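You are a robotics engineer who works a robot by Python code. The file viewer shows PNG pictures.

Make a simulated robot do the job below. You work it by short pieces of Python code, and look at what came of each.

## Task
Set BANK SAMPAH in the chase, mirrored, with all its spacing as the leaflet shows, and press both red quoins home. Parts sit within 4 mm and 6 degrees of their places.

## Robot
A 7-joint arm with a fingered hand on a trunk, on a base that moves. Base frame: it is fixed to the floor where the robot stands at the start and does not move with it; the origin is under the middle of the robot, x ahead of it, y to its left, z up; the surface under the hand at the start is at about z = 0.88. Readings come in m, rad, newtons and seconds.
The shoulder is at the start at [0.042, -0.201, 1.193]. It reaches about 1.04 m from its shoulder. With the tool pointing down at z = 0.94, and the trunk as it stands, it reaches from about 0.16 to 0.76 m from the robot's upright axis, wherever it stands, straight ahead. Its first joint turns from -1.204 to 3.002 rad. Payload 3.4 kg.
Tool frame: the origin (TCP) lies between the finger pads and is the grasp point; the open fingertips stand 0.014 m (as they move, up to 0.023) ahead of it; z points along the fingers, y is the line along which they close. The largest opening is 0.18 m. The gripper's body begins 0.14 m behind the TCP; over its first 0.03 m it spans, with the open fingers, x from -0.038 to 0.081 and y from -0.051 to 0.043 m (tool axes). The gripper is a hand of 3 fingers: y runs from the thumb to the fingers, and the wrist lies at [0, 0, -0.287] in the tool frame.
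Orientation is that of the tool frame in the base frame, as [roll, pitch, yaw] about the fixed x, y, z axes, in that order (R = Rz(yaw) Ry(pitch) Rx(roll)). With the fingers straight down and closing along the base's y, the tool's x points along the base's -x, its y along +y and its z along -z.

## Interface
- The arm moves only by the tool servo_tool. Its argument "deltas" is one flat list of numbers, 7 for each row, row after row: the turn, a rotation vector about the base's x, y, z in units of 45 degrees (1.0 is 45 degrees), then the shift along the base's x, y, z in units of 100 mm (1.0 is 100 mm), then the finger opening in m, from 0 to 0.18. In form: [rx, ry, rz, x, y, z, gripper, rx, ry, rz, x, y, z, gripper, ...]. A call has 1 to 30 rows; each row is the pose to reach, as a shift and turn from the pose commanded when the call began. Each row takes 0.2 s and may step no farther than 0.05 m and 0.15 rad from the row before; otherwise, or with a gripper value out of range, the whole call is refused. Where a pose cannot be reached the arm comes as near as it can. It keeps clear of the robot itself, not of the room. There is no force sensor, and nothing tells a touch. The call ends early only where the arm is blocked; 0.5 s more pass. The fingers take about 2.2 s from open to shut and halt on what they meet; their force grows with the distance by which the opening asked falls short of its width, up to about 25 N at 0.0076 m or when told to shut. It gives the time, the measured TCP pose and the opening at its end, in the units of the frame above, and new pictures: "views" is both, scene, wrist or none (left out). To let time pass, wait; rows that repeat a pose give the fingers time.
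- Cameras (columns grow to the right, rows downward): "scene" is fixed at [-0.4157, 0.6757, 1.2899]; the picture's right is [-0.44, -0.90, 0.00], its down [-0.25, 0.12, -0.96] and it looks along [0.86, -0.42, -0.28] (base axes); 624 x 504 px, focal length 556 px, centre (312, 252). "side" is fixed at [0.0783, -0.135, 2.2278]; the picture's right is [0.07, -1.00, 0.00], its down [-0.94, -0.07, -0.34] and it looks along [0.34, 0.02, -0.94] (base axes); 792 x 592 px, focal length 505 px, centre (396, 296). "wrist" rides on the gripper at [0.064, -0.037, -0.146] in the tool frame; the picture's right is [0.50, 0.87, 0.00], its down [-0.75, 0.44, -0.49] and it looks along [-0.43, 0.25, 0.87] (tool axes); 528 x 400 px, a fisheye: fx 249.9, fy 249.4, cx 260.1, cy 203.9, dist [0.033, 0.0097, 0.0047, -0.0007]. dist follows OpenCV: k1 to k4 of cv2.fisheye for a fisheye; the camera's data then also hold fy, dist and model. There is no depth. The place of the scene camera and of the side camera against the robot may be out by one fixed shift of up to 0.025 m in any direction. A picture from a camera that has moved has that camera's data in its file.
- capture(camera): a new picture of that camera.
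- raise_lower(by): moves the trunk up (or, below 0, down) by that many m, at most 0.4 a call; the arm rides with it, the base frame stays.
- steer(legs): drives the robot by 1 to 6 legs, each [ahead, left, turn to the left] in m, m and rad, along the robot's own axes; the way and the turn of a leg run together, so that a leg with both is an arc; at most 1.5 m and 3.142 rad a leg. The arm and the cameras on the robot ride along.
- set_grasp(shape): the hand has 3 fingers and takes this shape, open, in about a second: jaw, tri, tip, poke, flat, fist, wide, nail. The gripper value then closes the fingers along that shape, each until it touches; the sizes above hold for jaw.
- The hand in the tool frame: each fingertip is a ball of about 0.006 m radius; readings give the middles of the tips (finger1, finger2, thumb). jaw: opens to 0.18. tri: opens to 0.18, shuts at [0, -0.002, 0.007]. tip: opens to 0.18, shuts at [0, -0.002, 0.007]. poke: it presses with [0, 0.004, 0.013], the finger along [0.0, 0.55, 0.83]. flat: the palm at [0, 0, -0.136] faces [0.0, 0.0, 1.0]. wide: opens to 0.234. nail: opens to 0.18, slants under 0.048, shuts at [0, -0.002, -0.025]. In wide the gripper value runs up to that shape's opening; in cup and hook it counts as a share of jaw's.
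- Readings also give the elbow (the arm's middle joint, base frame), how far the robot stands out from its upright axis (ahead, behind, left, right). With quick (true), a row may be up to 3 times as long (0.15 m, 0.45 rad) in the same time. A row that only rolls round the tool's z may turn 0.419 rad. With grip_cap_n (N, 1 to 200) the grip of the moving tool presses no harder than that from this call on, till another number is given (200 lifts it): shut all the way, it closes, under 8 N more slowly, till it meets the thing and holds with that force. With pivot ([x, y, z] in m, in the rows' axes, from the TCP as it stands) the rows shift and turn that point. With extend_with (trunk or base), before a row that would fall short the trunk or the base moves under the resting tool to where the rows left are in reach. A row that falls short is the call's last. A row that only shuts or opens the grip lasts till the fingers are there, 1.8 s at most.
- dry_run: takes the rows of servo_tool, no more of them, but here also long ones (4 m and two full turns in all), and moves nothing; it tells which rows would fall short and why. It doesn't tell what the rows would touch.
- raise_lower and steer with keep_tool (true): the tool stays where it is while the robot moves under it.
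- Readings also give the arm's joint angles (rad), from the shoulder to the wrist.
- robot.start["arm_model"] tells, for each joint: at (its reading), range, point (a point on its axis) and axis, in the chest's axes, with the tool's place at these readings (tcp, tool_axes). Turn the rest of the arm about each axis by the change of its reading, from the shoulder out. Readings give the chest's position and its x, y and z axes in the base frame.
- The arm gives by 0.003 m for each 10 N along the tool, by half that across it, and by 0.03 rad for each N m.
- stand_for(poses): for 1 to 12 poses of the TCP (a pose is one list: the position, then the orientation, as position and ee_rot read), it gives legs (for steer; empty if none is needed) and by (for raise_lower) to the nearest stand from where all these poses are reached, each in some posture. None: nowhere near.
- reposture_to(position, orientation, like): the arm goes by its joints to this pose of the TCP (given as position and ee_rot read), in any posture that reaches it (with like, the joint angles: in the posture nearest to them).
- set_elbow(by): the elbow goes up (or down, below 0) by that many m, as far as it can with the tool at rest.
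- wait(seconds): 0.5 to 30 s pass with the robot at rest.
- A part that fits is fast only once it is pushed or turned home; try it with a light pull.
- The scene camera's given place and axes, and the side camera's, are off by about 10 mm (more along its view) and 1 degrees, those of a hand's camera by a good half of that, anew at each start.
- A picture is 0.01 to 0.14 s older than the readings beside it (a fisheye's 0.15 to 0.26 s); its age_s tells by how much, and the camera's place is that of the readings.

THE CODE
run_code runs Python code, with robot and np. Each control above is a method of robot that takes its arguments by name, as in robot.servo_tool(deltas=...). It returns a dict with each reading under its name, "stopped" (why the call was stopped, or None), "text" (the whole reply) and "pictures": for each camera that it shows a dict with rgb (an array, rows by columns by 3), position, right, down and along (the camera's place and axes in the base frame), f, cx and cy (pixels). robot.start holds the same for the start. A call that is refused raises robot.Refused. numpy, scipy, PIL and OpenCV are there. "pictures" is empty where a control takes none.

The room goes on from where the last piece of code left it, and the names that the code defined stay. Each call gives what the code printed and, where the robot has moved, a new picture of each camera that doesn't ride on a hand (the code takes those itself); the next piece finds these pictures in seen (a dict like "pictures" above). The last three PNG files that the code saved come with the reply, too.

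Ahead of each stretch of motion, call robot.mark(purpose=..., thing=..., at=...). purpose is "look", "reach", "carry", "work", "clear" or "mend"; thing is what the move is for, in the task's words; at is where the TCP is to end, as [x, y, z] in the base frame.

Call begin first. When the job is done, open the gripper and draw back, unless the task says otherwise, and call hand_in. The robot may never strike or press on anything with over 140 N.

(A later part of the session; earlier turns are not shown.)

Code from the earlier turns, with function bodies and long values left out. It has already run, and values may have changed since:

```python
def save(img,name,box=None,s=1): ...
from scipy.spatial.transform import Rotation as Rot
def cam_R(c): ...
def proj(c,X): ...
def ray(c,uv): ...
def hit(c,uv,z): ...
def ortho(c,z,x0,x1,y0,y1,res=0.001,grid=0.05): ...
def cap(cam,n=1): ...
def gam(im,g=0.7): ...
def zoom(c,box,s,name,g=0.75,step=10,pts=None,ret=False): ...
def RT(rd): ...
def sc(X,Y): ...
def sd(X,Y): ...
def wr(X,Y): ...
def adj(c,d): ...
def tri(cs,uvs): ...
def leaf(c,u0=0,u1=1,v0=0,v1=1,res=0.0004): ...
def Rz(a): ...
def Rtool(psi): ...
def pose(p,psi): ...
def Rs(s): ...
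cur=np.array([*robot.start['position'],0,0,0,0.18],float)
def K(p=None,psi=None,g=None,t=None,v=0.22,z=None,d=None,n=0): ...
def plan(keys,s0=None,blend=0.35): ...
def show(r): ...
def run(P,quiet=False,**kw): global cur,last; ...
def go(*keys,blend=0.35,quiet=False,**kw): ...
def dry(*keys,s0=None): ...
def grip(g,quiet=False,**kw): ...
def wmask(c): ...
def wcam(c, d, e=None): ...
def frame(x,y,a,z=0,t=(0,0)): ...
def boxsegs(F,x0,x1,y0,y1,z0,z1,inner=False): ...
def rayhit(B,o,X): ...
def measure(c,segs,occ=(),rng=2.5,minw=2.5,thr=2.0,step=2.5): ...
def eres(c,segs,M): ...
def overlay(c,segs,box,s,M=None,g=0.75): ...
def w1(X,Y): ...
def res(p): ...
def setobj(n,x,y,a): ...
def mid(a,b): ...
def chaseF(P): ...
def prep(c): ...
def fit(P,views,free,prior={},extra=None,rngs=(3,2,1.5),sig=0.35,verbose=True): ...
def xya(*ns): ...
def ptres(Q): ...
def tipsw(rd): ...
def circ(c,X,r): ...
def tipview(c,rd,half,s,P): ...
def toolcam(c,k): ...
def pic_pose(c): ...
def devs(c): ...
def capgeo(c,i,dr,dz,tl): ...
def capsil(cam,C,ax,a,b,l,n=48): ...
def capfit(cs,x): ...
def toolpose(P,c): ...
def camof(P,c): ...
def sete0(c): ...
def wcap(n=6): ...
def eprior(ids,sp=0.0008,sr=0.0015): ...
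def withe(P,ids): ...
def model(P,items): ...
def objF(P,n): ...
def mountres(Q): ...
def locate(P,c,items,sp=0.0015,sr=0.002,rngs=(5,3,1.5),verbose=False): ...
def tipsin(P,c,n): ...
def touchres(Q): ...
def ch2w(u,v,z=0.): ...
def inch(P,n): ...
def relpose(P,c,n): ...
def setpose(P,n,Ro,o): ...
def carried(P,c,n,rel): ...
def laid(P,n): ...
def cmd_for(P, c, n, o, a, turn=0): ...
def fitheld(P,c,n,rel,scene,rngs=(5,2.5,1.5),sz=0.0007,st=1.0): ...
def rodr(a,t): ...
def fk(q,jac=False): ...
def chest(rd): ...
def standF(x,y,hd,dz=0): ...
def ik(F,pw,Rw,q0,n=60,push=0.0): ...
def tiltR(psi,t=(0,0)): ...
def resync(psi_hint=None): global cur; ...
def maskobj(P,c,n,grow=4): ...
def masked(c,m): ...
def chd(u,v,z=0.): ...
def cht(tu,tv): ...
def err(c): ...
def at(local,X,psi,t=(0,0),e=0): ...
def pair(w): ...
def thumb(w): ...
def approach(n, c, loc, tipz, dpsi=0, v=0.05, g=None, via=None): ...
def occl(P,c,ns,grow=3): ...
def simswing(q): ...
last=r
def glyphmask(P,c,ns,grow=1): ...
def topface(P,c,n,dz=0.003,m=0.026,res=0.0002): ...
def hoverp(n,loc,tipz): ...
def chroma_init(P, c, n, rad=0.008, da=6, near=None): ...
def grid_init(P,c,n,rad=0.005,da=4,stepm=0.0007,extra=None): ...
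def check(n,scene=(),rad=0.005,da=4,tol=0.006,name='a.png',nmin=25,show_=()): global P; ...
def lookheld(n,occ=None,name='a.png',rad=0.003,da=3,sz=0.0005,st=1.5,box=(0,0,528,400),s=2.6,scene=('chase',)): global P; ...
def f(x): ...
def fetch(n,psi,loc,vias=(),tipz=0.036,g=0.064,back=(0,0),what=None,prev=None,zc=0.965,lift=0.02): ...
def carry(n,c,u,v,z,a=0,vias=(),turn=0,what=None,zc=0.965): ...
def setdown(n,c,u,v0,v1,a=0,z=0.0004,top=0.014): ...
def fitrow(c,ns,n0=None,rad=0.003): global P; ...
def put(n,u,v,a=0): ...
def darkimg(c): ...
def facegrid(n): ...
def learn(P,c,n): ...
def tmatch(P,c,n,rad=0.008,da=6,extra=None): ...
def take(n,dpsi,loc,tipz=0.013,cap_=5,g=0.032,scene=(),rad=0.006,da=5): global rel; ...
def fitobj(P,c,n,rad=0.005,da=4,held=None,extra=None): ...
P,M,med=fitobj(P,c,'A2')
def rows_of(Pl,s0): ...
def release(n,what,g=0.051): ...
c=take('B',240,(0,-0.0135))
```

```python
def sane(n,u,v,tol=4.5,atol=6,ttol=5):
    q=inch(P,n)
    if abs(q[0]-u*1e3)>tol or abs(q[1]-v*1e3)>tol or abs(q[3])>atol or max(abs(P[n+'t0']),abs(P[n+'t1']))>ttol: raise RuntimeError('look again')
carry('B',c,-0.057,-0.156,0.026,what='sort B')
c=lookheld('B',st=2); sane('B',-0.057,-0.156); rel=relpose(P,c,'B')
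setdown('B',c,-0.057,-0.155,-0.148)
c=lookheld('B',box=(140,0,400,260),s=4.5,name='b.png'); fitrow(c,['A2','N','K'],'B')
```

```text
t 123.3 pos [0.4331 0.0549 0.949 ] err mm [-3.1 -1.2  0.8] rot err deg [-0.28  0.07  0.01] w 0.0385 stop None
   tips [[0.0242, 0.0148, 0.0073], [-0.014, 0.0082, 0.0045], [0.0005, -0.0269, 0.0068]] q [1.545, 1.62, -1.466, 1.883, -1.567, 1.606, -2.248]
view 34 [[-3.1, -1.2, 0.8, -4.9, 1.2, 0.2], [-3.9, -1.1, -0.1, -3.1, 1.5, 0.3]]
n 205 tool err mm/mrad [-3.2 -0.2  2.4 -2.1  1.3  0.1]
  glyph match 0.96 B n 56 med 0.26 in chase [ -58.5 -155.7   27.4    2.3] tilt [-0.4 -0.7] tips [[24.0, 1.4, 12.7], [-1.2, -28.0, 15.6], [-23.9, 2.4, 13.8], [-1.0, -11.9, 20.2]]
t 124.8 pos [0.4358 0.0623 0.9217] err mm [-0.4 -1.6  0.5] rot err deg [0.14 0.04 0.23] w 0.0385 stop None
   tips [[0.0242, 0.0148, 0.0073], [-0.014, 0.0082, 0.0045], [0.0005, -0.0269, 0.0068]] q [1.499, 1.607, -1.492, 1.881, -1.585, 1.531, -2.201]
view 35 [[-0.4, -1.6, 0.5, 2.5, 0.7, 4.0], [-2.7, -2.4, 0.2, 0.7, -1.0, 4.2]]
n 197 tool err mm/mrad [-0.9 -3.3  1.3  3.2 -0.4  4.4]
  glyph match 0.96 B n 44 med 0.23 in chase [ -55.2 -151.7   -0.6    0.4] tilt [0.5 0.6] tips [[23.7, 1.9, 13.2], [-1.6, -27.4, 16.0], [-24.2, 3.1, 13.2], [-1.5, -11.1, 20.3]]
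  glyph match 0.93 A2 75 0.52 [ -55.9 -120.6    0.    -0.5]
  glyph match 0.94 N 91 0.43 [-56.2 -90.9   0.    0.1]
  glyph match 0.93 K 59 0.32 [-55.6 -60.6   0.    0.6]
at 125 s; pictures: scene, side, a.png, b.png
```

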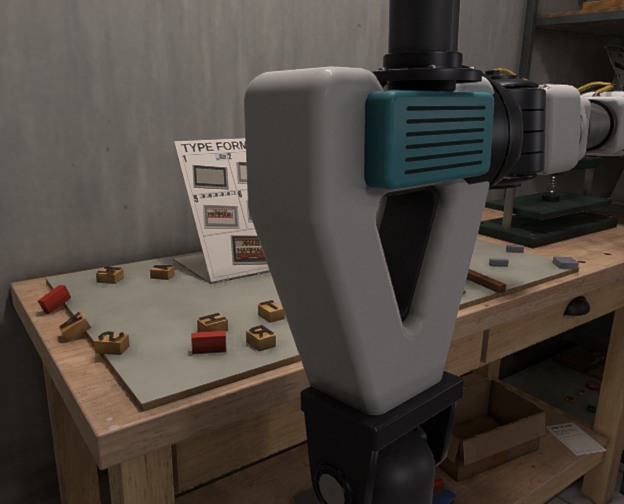

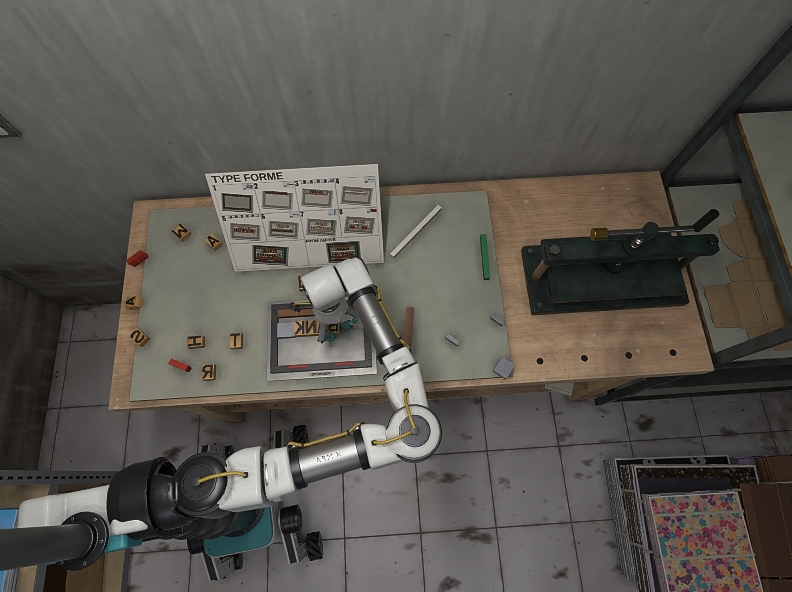

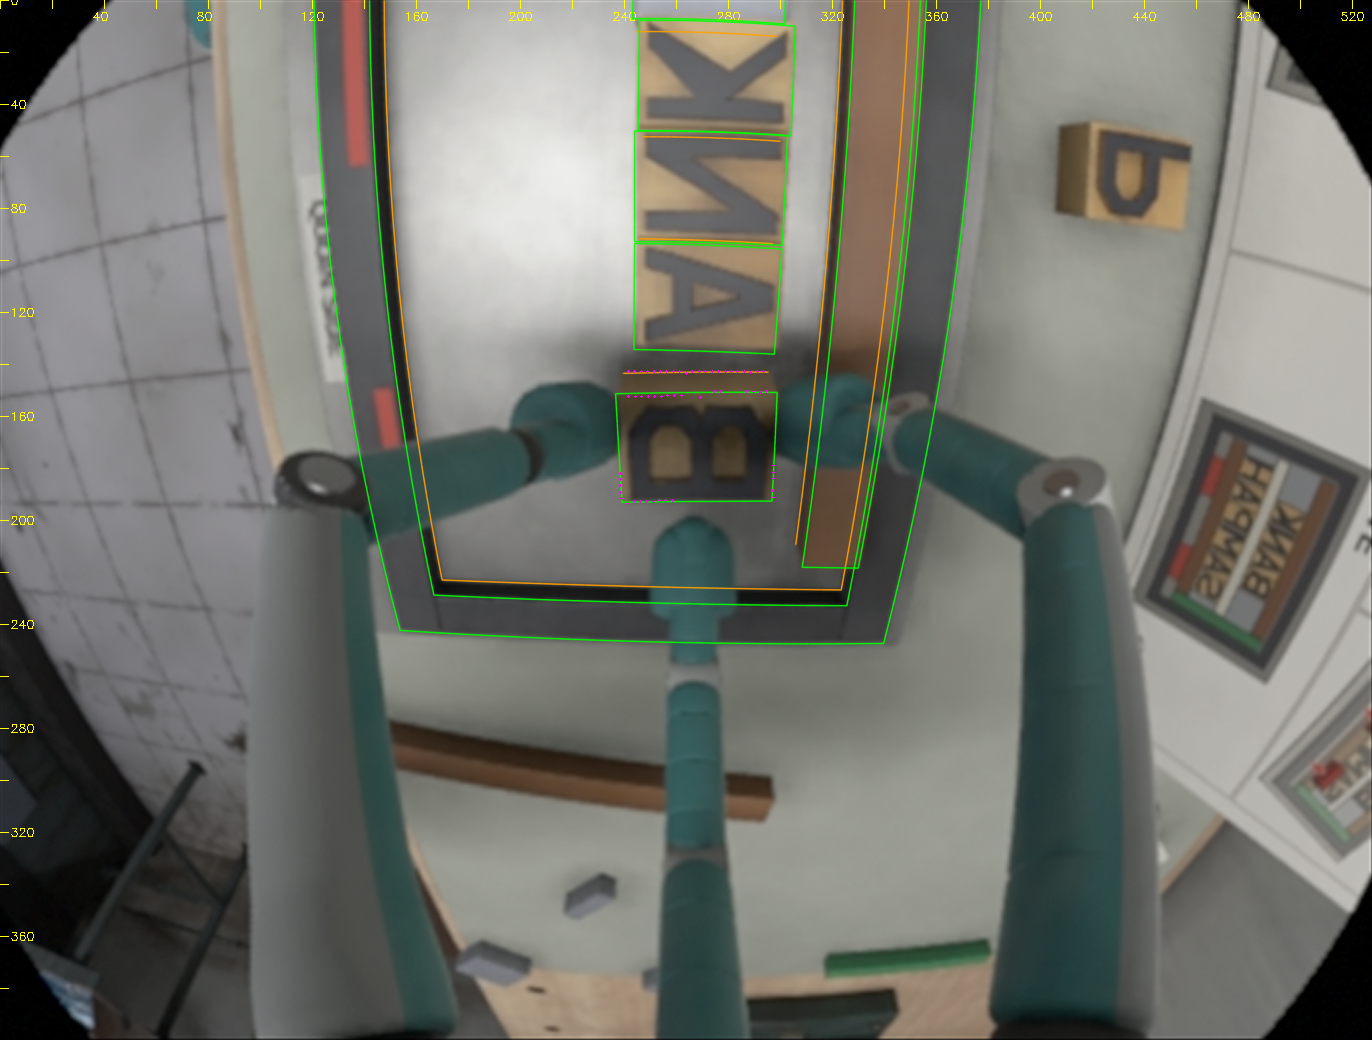

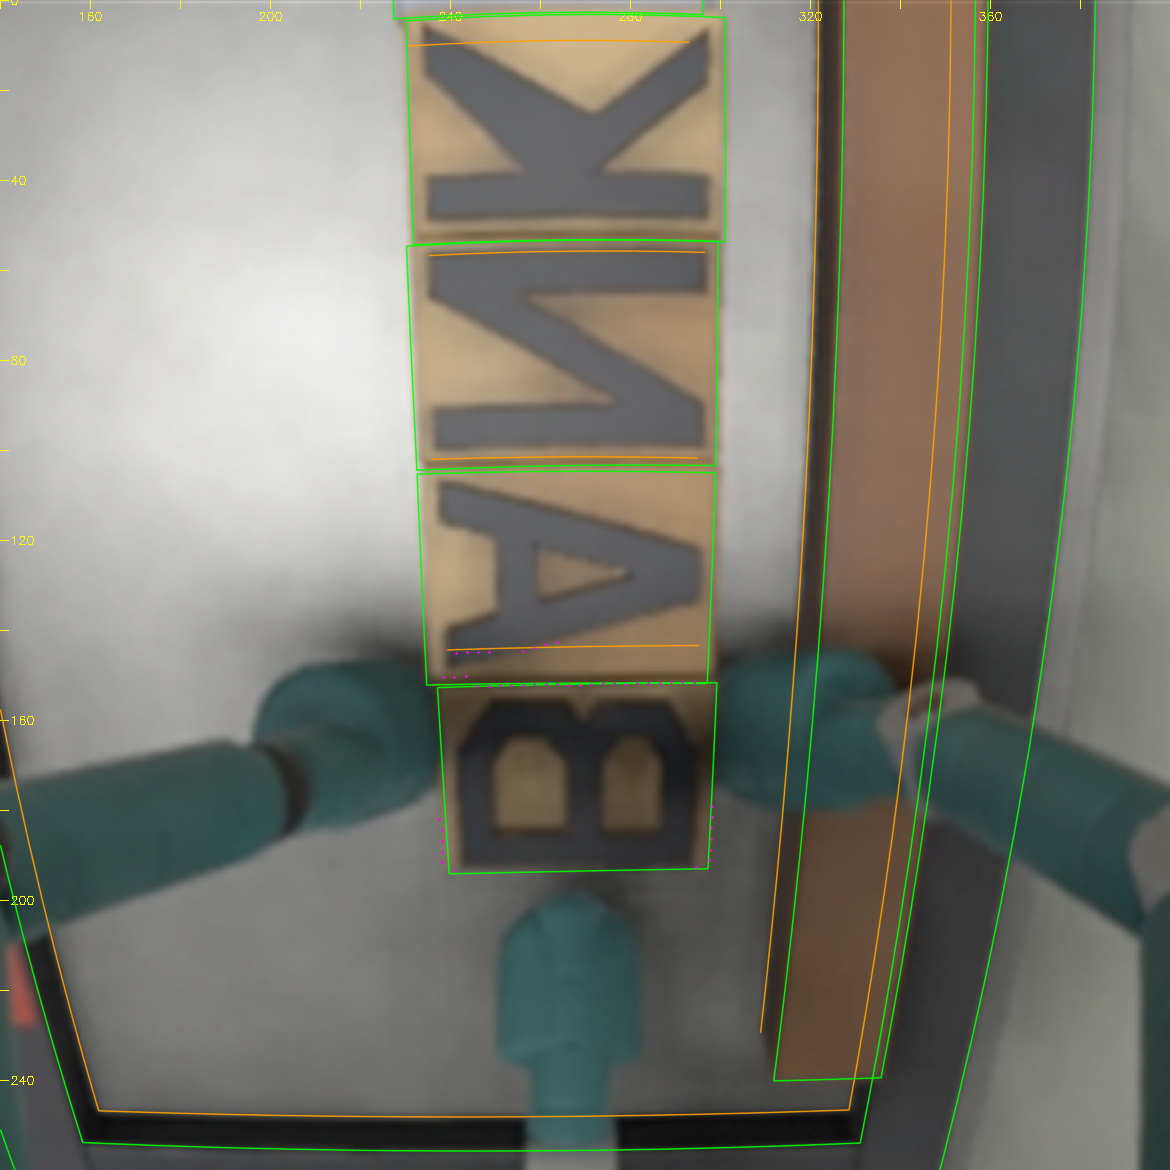

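```python
release('B','sort B')
F=standF(-0.023,0.19,15.3,0.03); qn=np.array(last['joint angles'])
for n,tt in dict(wh=((0.739,-0.131,0.94),142),wh2=((0.739,-0.131,0.94),262),gr=((0.672,-0.33,0.94),186),q2=((0.359,-0.387,0.94),210),t2=((0.487,-0.366,0.94),200),chL=((0.36,0.2,0.92),248),chNR=((0.34,0.03,0.93),248),chN=((0.34,0.11,0.93),98)).items():
    q,e,el=ik(F,tt[0],tiltR(*tt[1:]),qn,push=0.3); print(n,np.round(q,2),round(e,4))
go(K(d=(0,0,0.02),v=0.09),K(z=0.975,g=0.064,v=0.15))
robot.mark(purpose='reach',thing='right quad of the first line',at=[0.359,-0.387,0.91])
h0=last['robot x, y, heading'][2]
r=robot.steer(legs=[[-0.0254,-0.218,0.0]]); last=r; print(r['text']); resync()
```

```text
wh [ 1.67  0.94 -1.62  0.8  -1.54  1.56 -0.78] 0.0
wh2 [ 1.67  0.94 -1.62  0.8  -1.54  1.56 -2.88] 0.0
gr [ 1.65  1.23 -1.56  0.75 -1.58  1.58 -1.88] 0.0
q2 [ 1.28  2.12 -1.43  1.7  -1.41  1.38 -2.24] 0.0
t2 [ 1.31  1.77 -1.31  1.43 -1.49  1.51 -1.99] 0.0
chL [ 1.73  0.76 -1.71  2.15 -1.57  1.47 -1.1 ] 0.0
chNR [ 1.59  1.36 -1.54  2.39 -1.59  1.57 -1.46] 0.0
chN [ 1.69  1.06 -1.65  2.33 -1.58  1.53  1.4 ] 0.0
t 127.8 pos [0.4346 0.063  0.9742] err mm [-1.6 -0.9 -0.8] rot err deg [ 0.14  0.04 -0.11] w 0.0643 stop None
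   tips [[0.0328, 0.0196, 0.0079], [-0.0333, 0.0187, 0.0067], [-0.0008, -0.0378, 0.0069]] q [1.548, 1.6, -1.4, 1.881, -1.541, 1.667, -2.189]
time_s: 130.1
position: [0.4713, -0.1461, 0.9748]
ee_rot: [-3.137, -0.002, 1.176]
grip_width: 0.0637
shape: jaw
fingertips: [[0.0333, 0.0191, 0.0069], [-0.0333, 0.0187, 0.0067], [-0.0008, -0.0378, 0.0069]]
joint angles: [1.548, 1.6, -1.4, 1.88, -1.541, 1.667, -2.189]
elbow: [0.1869, -0.3567, 1.2301]
trunk travel left (down, up): [-0.334, 0.209]
robot x, y, heading: [-0.0256, 0.1957, 0.276]
stands out: [0.463, 0.272, 0.259, 0.658]
chest position: [-0.0087, 0.1918, 1.2282]
chest axes: [[0.9612, 0.2717, -0.048], [-0.2717, 0.9624, 0.0065], [0.0479, 0.0068, 0.9988]]
commanded [ 0.4711 -0.1464  0.9738] read [ 0.4713 -0.1461  0.9748] psi 247.38036299006907
at 130 s; pictures: scene, side
```

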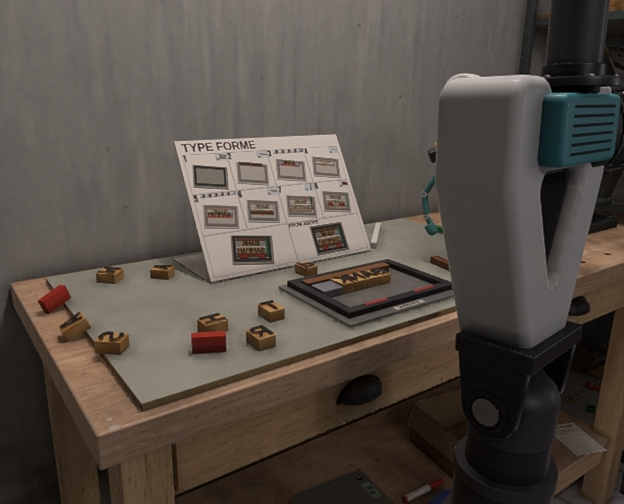

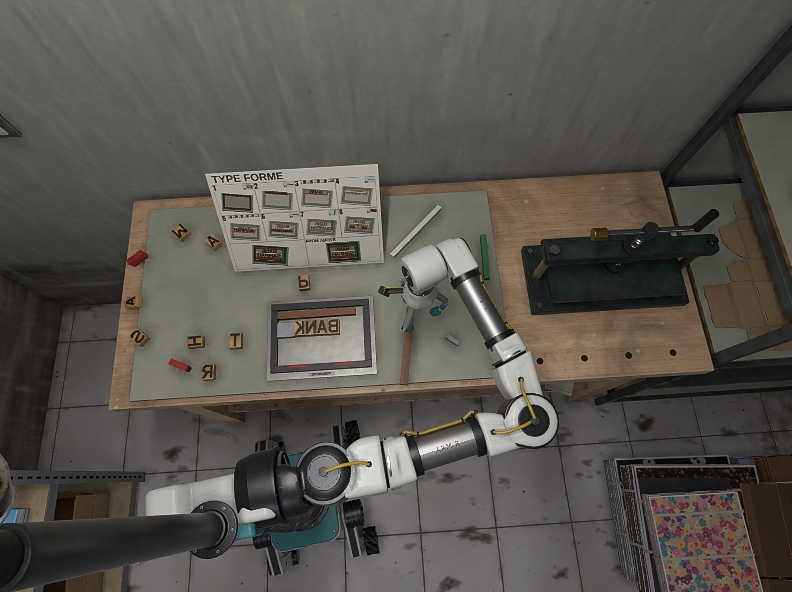

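```python
P['qb']=0.0445
def hover(n,psi,loc,tipz,g,what,tz=0.012,t=(0,0),vias=()):
    p=hoverp(n,loc,tipz); ks=[K(v,g=g) for v in vias]+[K([p[0],p[1],p[2]+0.025],psi,g=g,t=t),K(p,v=0.1)]
    Pl=plan(ks); tx=robot.dry_run(deltas=rows_of(Pl[np.unique(np.round(np.linspace(0,len(Pl)-1,min(len(Pl),30))).astype(int))],cur))['text']
    if not tx.startswith('every row'): print(tx); raise RuntimeError('reach')
    robot.mark(purpose='reach',thing=what,at=(p-[0,0,tipz-tz]).tolist()); return run(Pl)
hover('q2',210.2,(0,0),0.032,0.066,'right quad of the first line')
c=check('q2',(),rad=0.006,da=6,tol=0.008,show_=['t2'])
Q,Ms=fit(P,[(c,['q2'])],xya('q2')+['qa','qb'],rngs=(4,2,1.5))
```

```text
t 133.3 pos [ 0.3576 -0.3871  0.9341] err mm [-1.2  0.1  0.7] rot err deg [ 0.08  0.05 -0.06] w 0.0654 stop None
   tips [[0.0328, 0.02, 0.0072], [-0.0342, 0.0207, 0.0069], [-0.0007, -0.0389, 0.0063]] q [1.532, 2.094, -1.538, 1.696, -1.538, 1.524, -2.218]
view 36 [[-1.2, 0.1, 0.7, 1.4, 0.8, -1.1], [-2.3, -0.6, 1.5, 2.3, 0.7, 0.6]]
q2 n 69 med 0.10 shift 1.6 mm at [  0.3603  -0.3876 -29.3359] tips [[31.0, 16.9, 33.1], [-2.4, -41.2, 33.4], [-36.8, 17.9, 34.1], [-2.9, -1.3, 40.4]]
n [81] med px [0.08]
q2x 0.3609(0.0001), q2y -0.3855(0.0001), q2a_ -29.5862(0.2112), qa 0.0406(0.0003), qb 0.0404(0.0001)
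at 133 s; pictures: scene, side, a.png
```

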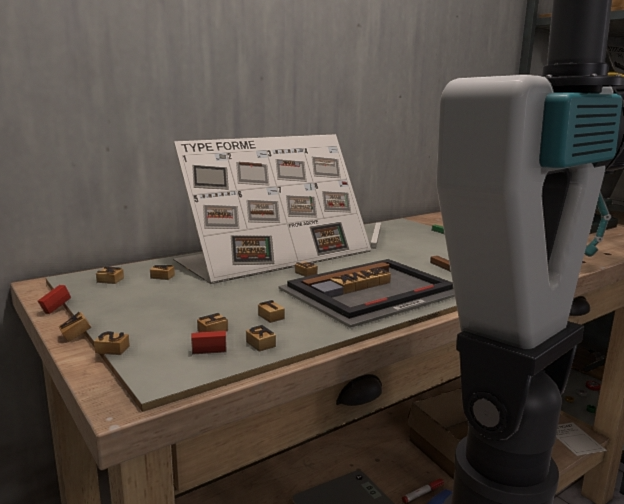

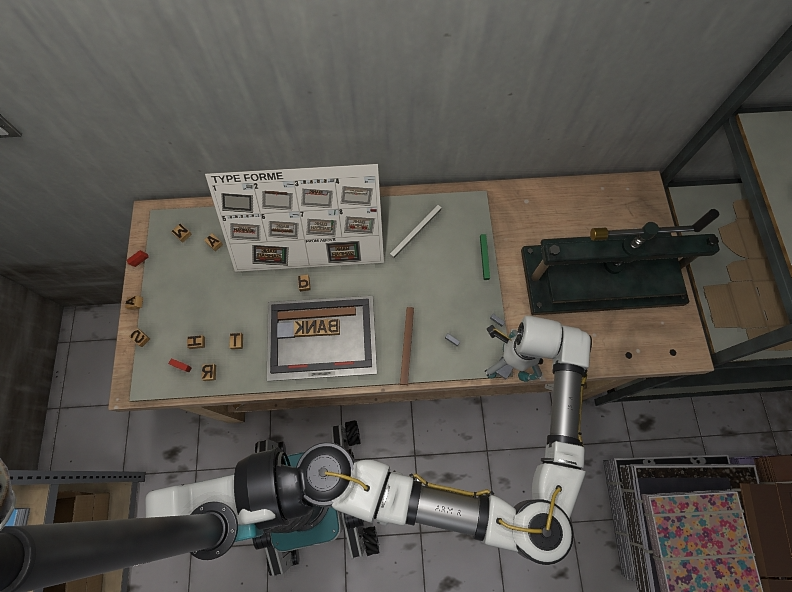

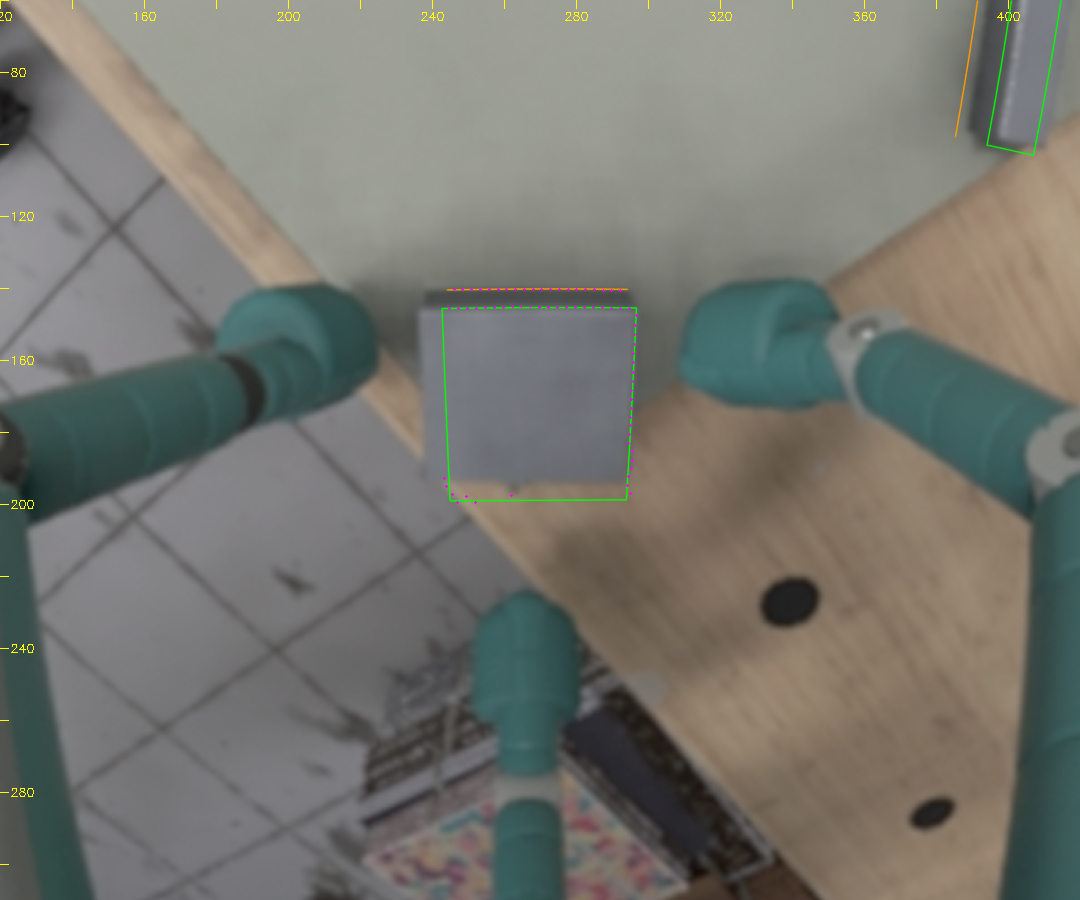

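```python
P['q2a_']=60.5; P['q2x'],P['q2y']=0.3595,-0.388
P,M,med=fitobj(P,c,'q2',0.005,3); print(len(M),med,P['q2x'],P['q2y'],P['q2a_'])
Q,Ms=fit(P,[(c,['q2'])],xya('q2')+['qa','qb'],rngs=(2,1.5))
save(overlay(camof(P,c),model(P,['q2'])[0],(200,100,340,240),5,M),'a.png')
assert med<0.3 and len(M)>60 and abs(Q['qb']-0.0445)<0.002
Ro,o=objF(P,'q2'); p=o+np.array([0,0,0.009+0.0074])-err(c); psi=P['q2a_']+120
go(K([p[0],p[1],cur[2]-0.002],psi,v=0.05),K(p,v=0.045),blend=0.25)
grip(0.038,grip_cap_n=5)
c=check('q2',(),name='b.png',tol=0.007); rel=relpose(P,c,'q2')
```

```text
102 0.13938932196350734 0.3593144083055417 -0.3842843448474641 60.38246519310475
n [103] med px [0.11]
q2x 0.3592(0.0001), q2y -0.3846(0.0001), q2a_ 60.3676(0.1768), qa 0.0404(0.0001), qb 0.0446(0.0001)
t 135.4 pos [ 0.3611 -0.3861  0.9097] err mm [ 0.2 -1.9  0.2] rot err deg [-0.04  0.29  0.02] w 0.0654 stop None
   tips [[0.0328, 0.02, 0.0072], [-0.0342, 0.0207, 0.0069], [-0.0007, -0.0389, 0.0063]] q [1.503, 2.079, -1.583, 1.689, -1.536, 1.454, -1.695]
t 136.5 pos [ 0.3613 -0.3857  0.9093] err mm [ 0.4 -1.5 -0.2] rot err deg [-0.04  0.17  0.02] w 0.0428 stop None
   tips [[0.0221, 0.0112, 0.0057], [-0.0244, 0.0154, 0.0065], [0.0002, -0.0278, 0.0076]] q [1.503, 2.079, -1.585, 1.691, -1.536, 1.452, -1.693]
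view 37 [[0.4, -1.5, -0.2, -0.6, 3.0, 0.3], [-2.8, -2.5, 0.7, -0.9, 3.2, 0.3]]
q2 n 57 med 0.15 shift 2.3 mm at [ 0.357  -0.3846 61.2987] tips [[1.5, -27.5, 10.1], [-24.8, 11.1, 9.4], [24.9, 10.6, 8.2], [0.6, -2.8, 15.8]]
at 137 s; pictures: scene, side, a.png, b.png
```

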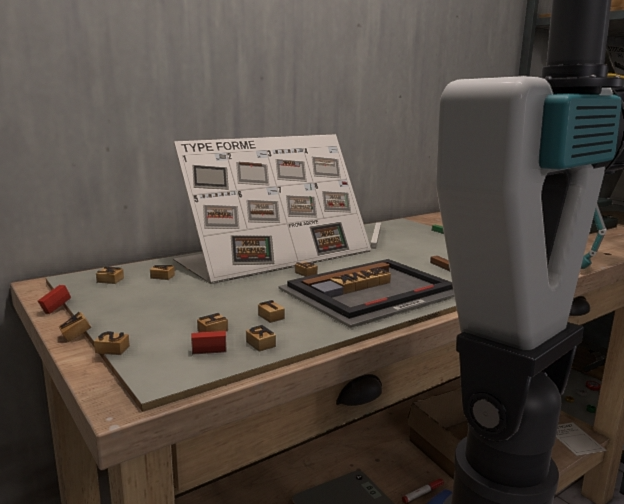

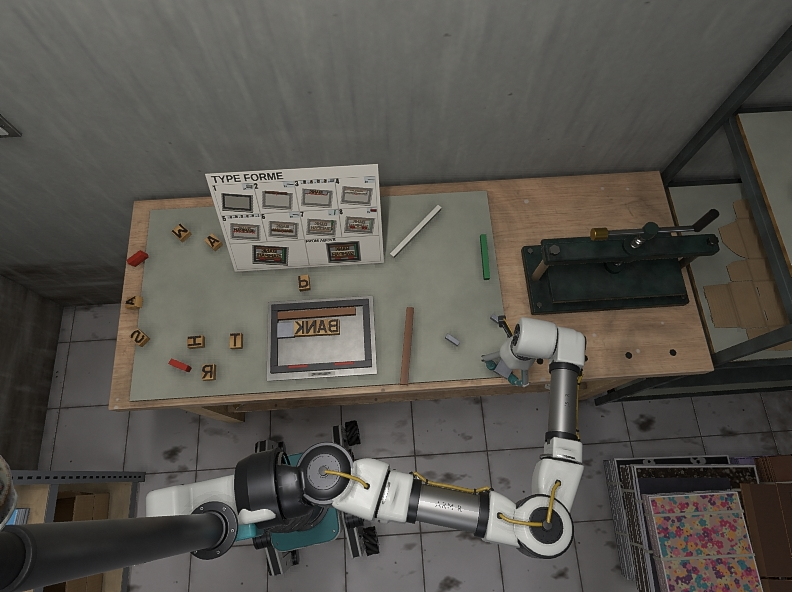

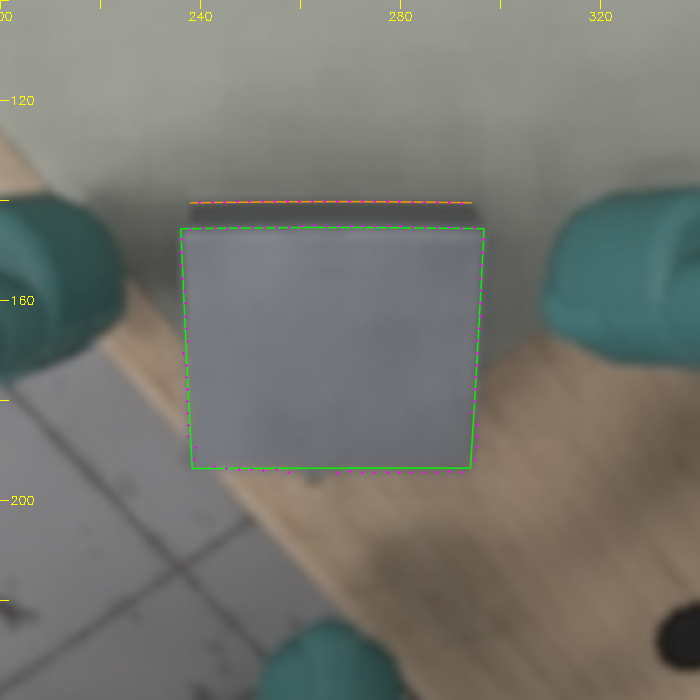

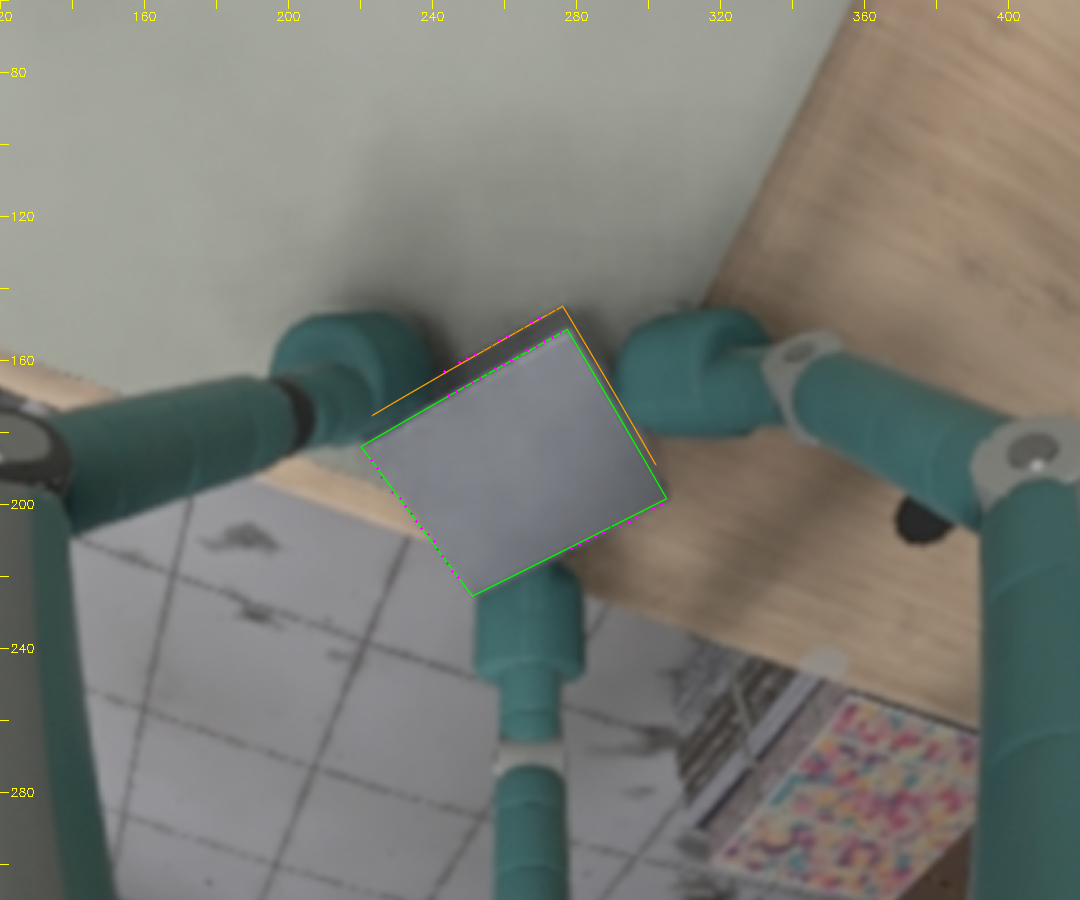

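```python
P['qa']=0.040
carry('q2',c,-0.0565,-0.192,0.026,what='right quad of the first line')
c=lookheld('q2',st=2); sane('q2',-0.0565,-0.192); rel=relpose(P,c,'q2'); fitrow(c,['B','A2'],'q2')
```

```text
t 140.8 pos [0.4402 0.027  0.9421] err mm [-1.  -3.4 -2.2] rot err deg [ 0.15 -0.    0.1 ] w 0.0423 stop None
   tips [[0.0214, 0.0118, 0.0054], [-0.0255, 0.0147, 0.0067], [0.0002, -0.0278, 0.0076]] q [1.531, 1.272, -1.438, 2.073, -1.574, 1.625, 0.431]
view 38 [[-1.0, -3.4, -2.2, 2.6, -0.1, 1.8], [-3.4, -2.7, -1.2, 1.6, -0.4, -0.9]]
n 231 tool err mm/mrad [-0.7 -1.4  0.1 -0.4  0.7 -0.3]
q2 n 53 med 0.15 in chase [ -56.1 -192.3   26.1   -1.3] tilt [-0.  -0.1] tips [[1.3, -27.2, 10.1], [-25.0, 11.8, 8.8], [24.7, 11.2, 7.8], [0.6, -2.7, 15.5]]
  glyph match 0.95 B 12 0.78 [ -57.7 -150.4    0.    -0.6]
  glyph match 0.98 A2 41 0.7 [ -56.6 -120.6    0.    -0.5]
at 141 s; pictures: scene, side, a.png
```

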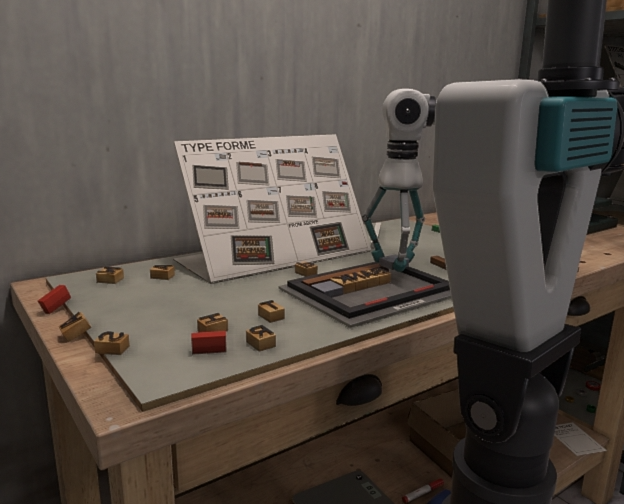

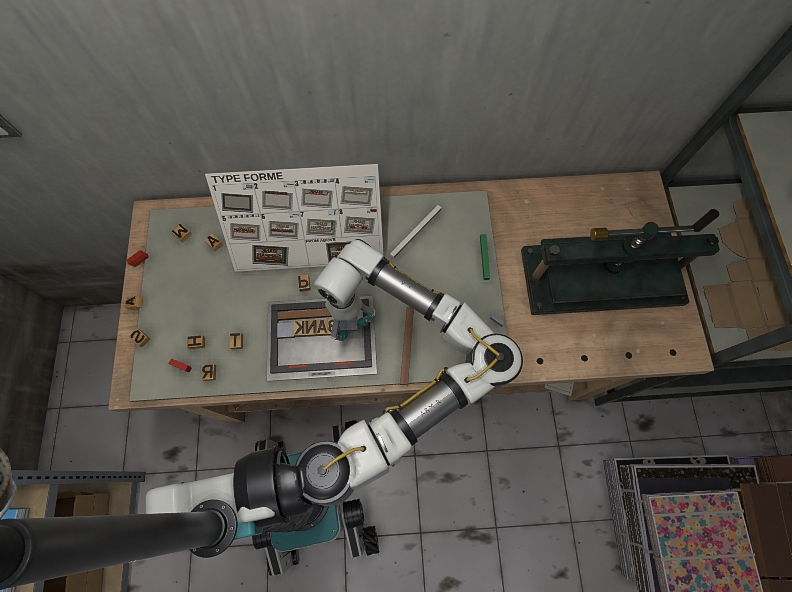

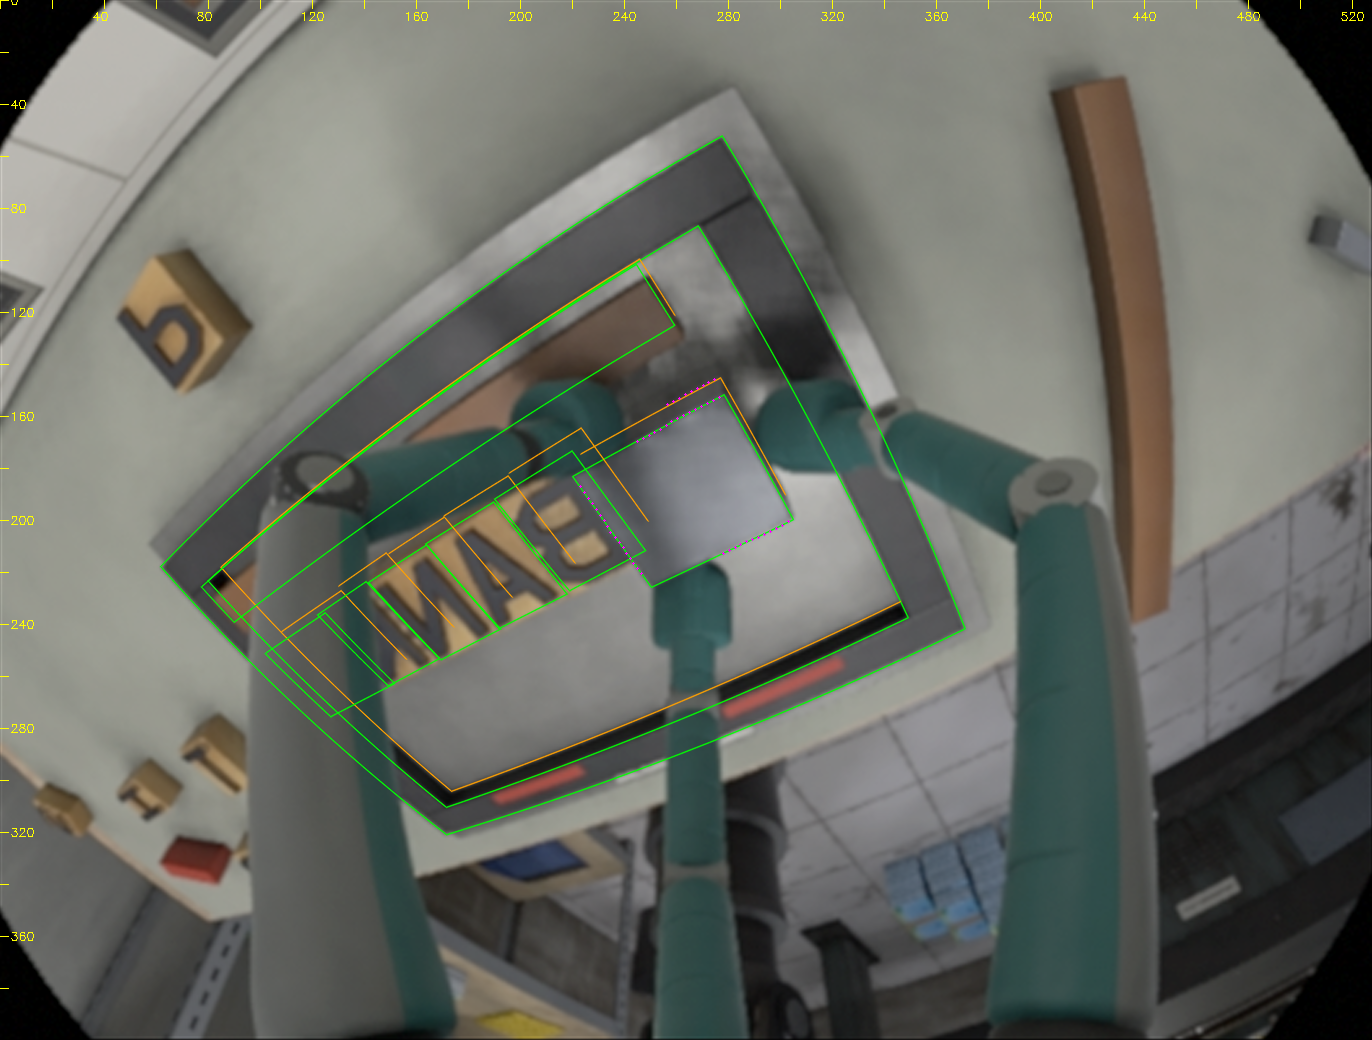

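```python
put('b1',-0.0135,-0.106,89); P,M,med=fitobj(P,c,'b1',0.004,2,extra=maskobj(P,c,'q2',3)); print(len(M),med,inch(P,'b1'))
q=inch(P,'b1'); near=q[0]-10+np.tan(np.radians(q[3]))*75; print('near face at the quad',near)
u=min(-0.0565,(near-32.5)/1e3); print(u); assert u>-0.061
setdown('q2',c,u,-0.1915,-0.186)
c=lookheld('q2',box=(100,40,400,280),s=4.5,name='b.png')
```

```text
13 0.07730993372525943 [ -13.8 -105.4    0.    -0.8]
near face at the quad -24.847265608688623
-0.05734726560868862
t 142.1 pos [0.4377 0.0338 0.9179] err mm [-1.5 -2.7 -0.7] rot err deg [ 0.07  0.01 -0.43] w 0.0423 stop None
   tips [[0.0214, 0.0117, 0.0055], [-0.0233, 0.015, 0.007], [0.0002, -0.0278, 0.0076]] q [1.489, 1.258, -1.456, 2.079, -1.614, 1.583, 0.433]
view 39 [[-1.5, -2.7, -0.7, 1.2, 0.1, -7.5], [-3.5, -3.0, 0.7, 1.9, 2.3, -6.6]]
n 205 tool err mm/mrad [-1.8 -3.8  1.4 -0.8  1.1 -5.9]
q2 n 47 med 0.08 in chase [ -59.  -188.7    1.8    0.4] tilt [-0.2  0.8] tips [[1.2, -26.6, 9.8], [-23.8, 10.6, 8.0], [25.0, 11.3, 8.1], [0.7, -2.2, 15.3]]
at 142 s; pictures: scene, side, b.png
```

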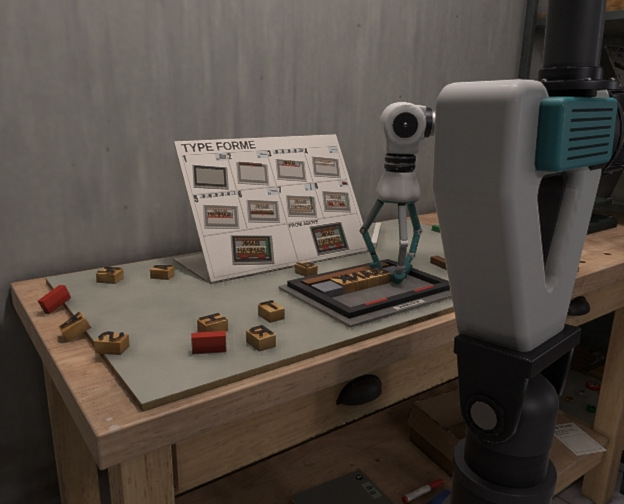

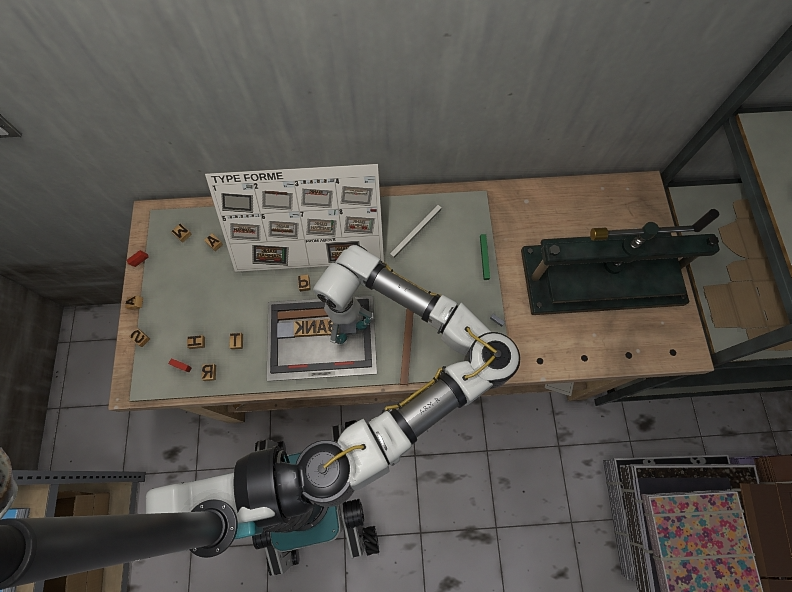

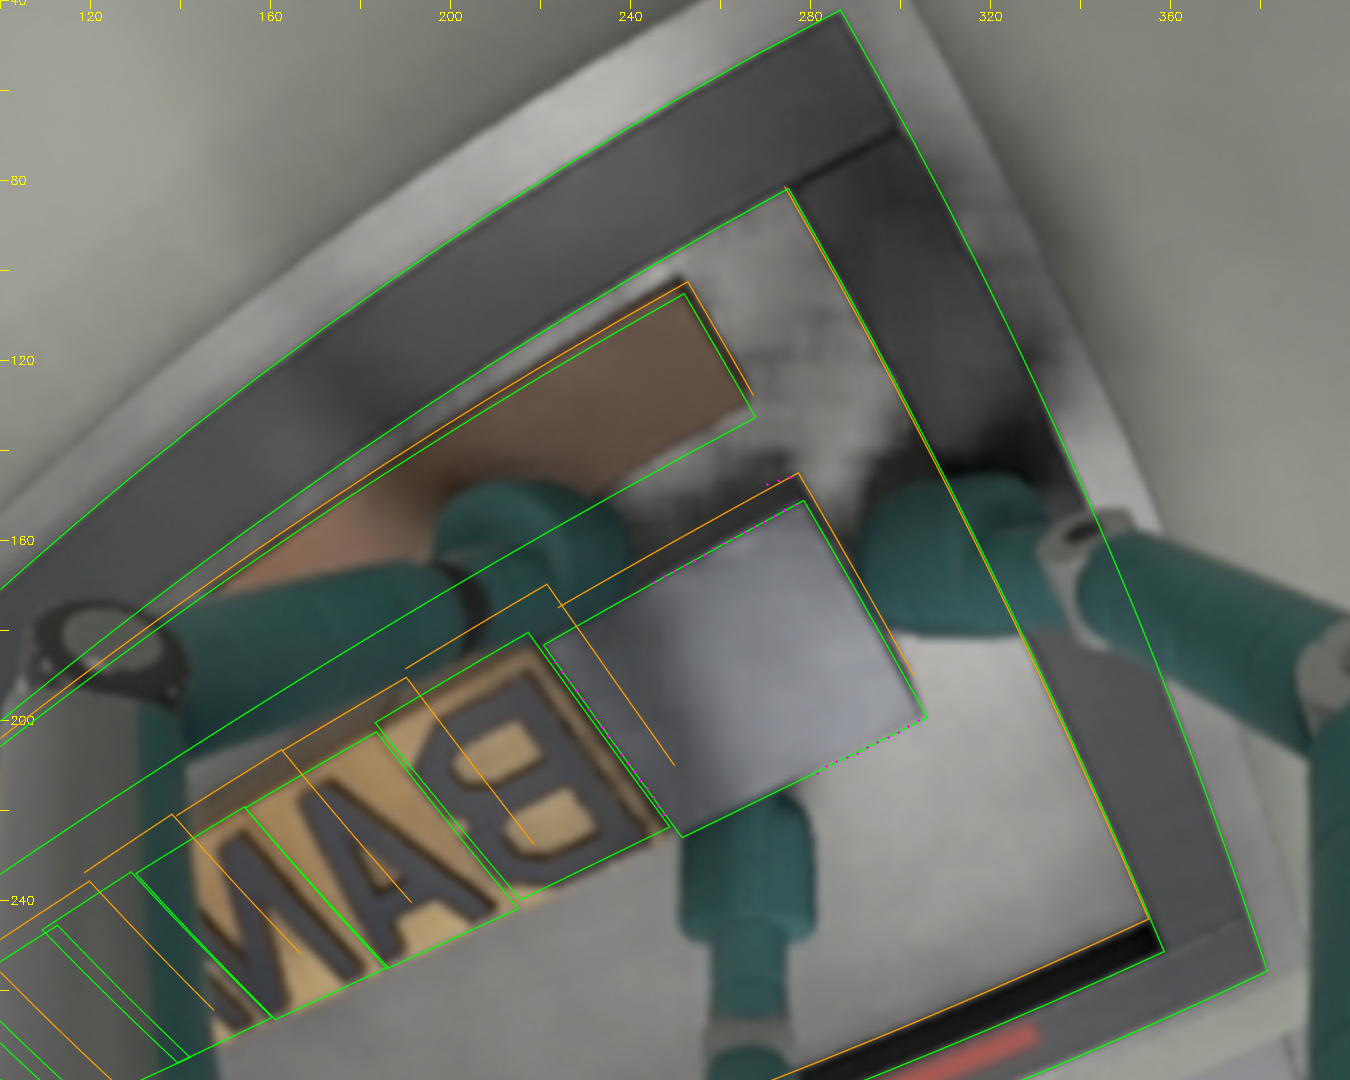

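```python
release('q2','right quad of the first line')
fetch('wh',142.3,(0,0.0043),vias=[(0.58,-0.11,0.97)],tipz=0.031,g=0.042,what='white lead')
P['wha_']=142.27
c=check('wh',(),rad=0.006,da=2,tol=0.007)
zoom(c,(0,0,528,400),2.6,'b.png',step=20)
```

```text
t 146.5 pos [ 0.7412 -0.1265  0.9338] err mm [-0.3  1.1  1.4] rot err deg [ 0.22 -0.24 -0.  ] w 0.0404 stop None
   tips [[0.0235, 0.0125, 0.0074], [-0.0241, 0.0148, 0.0067], [0.0, -0.0272, 0.008]] q [1.567, 0.935, -1.419, 0.787, -1.672, 1.616, -0.787]
view 40 [[-0.3, 1.1, 1.4, 3.8, -4.2, -0.0], [-1.6, 0.4, 1.5, 3.4, -3.2, -2.6]]
wh n 110 med 0.20 shift 1.0 mm at [  0.7385  -0.1301 142.309 ] tips [[-23.3, 8.8, 32.1], [24.3, 11.1, 32.8], [0.2, -30.9, 31.7], [0.2, -3.7, 39.6]]
at 147 s; pictures: scene, side, a.png, b.png
```

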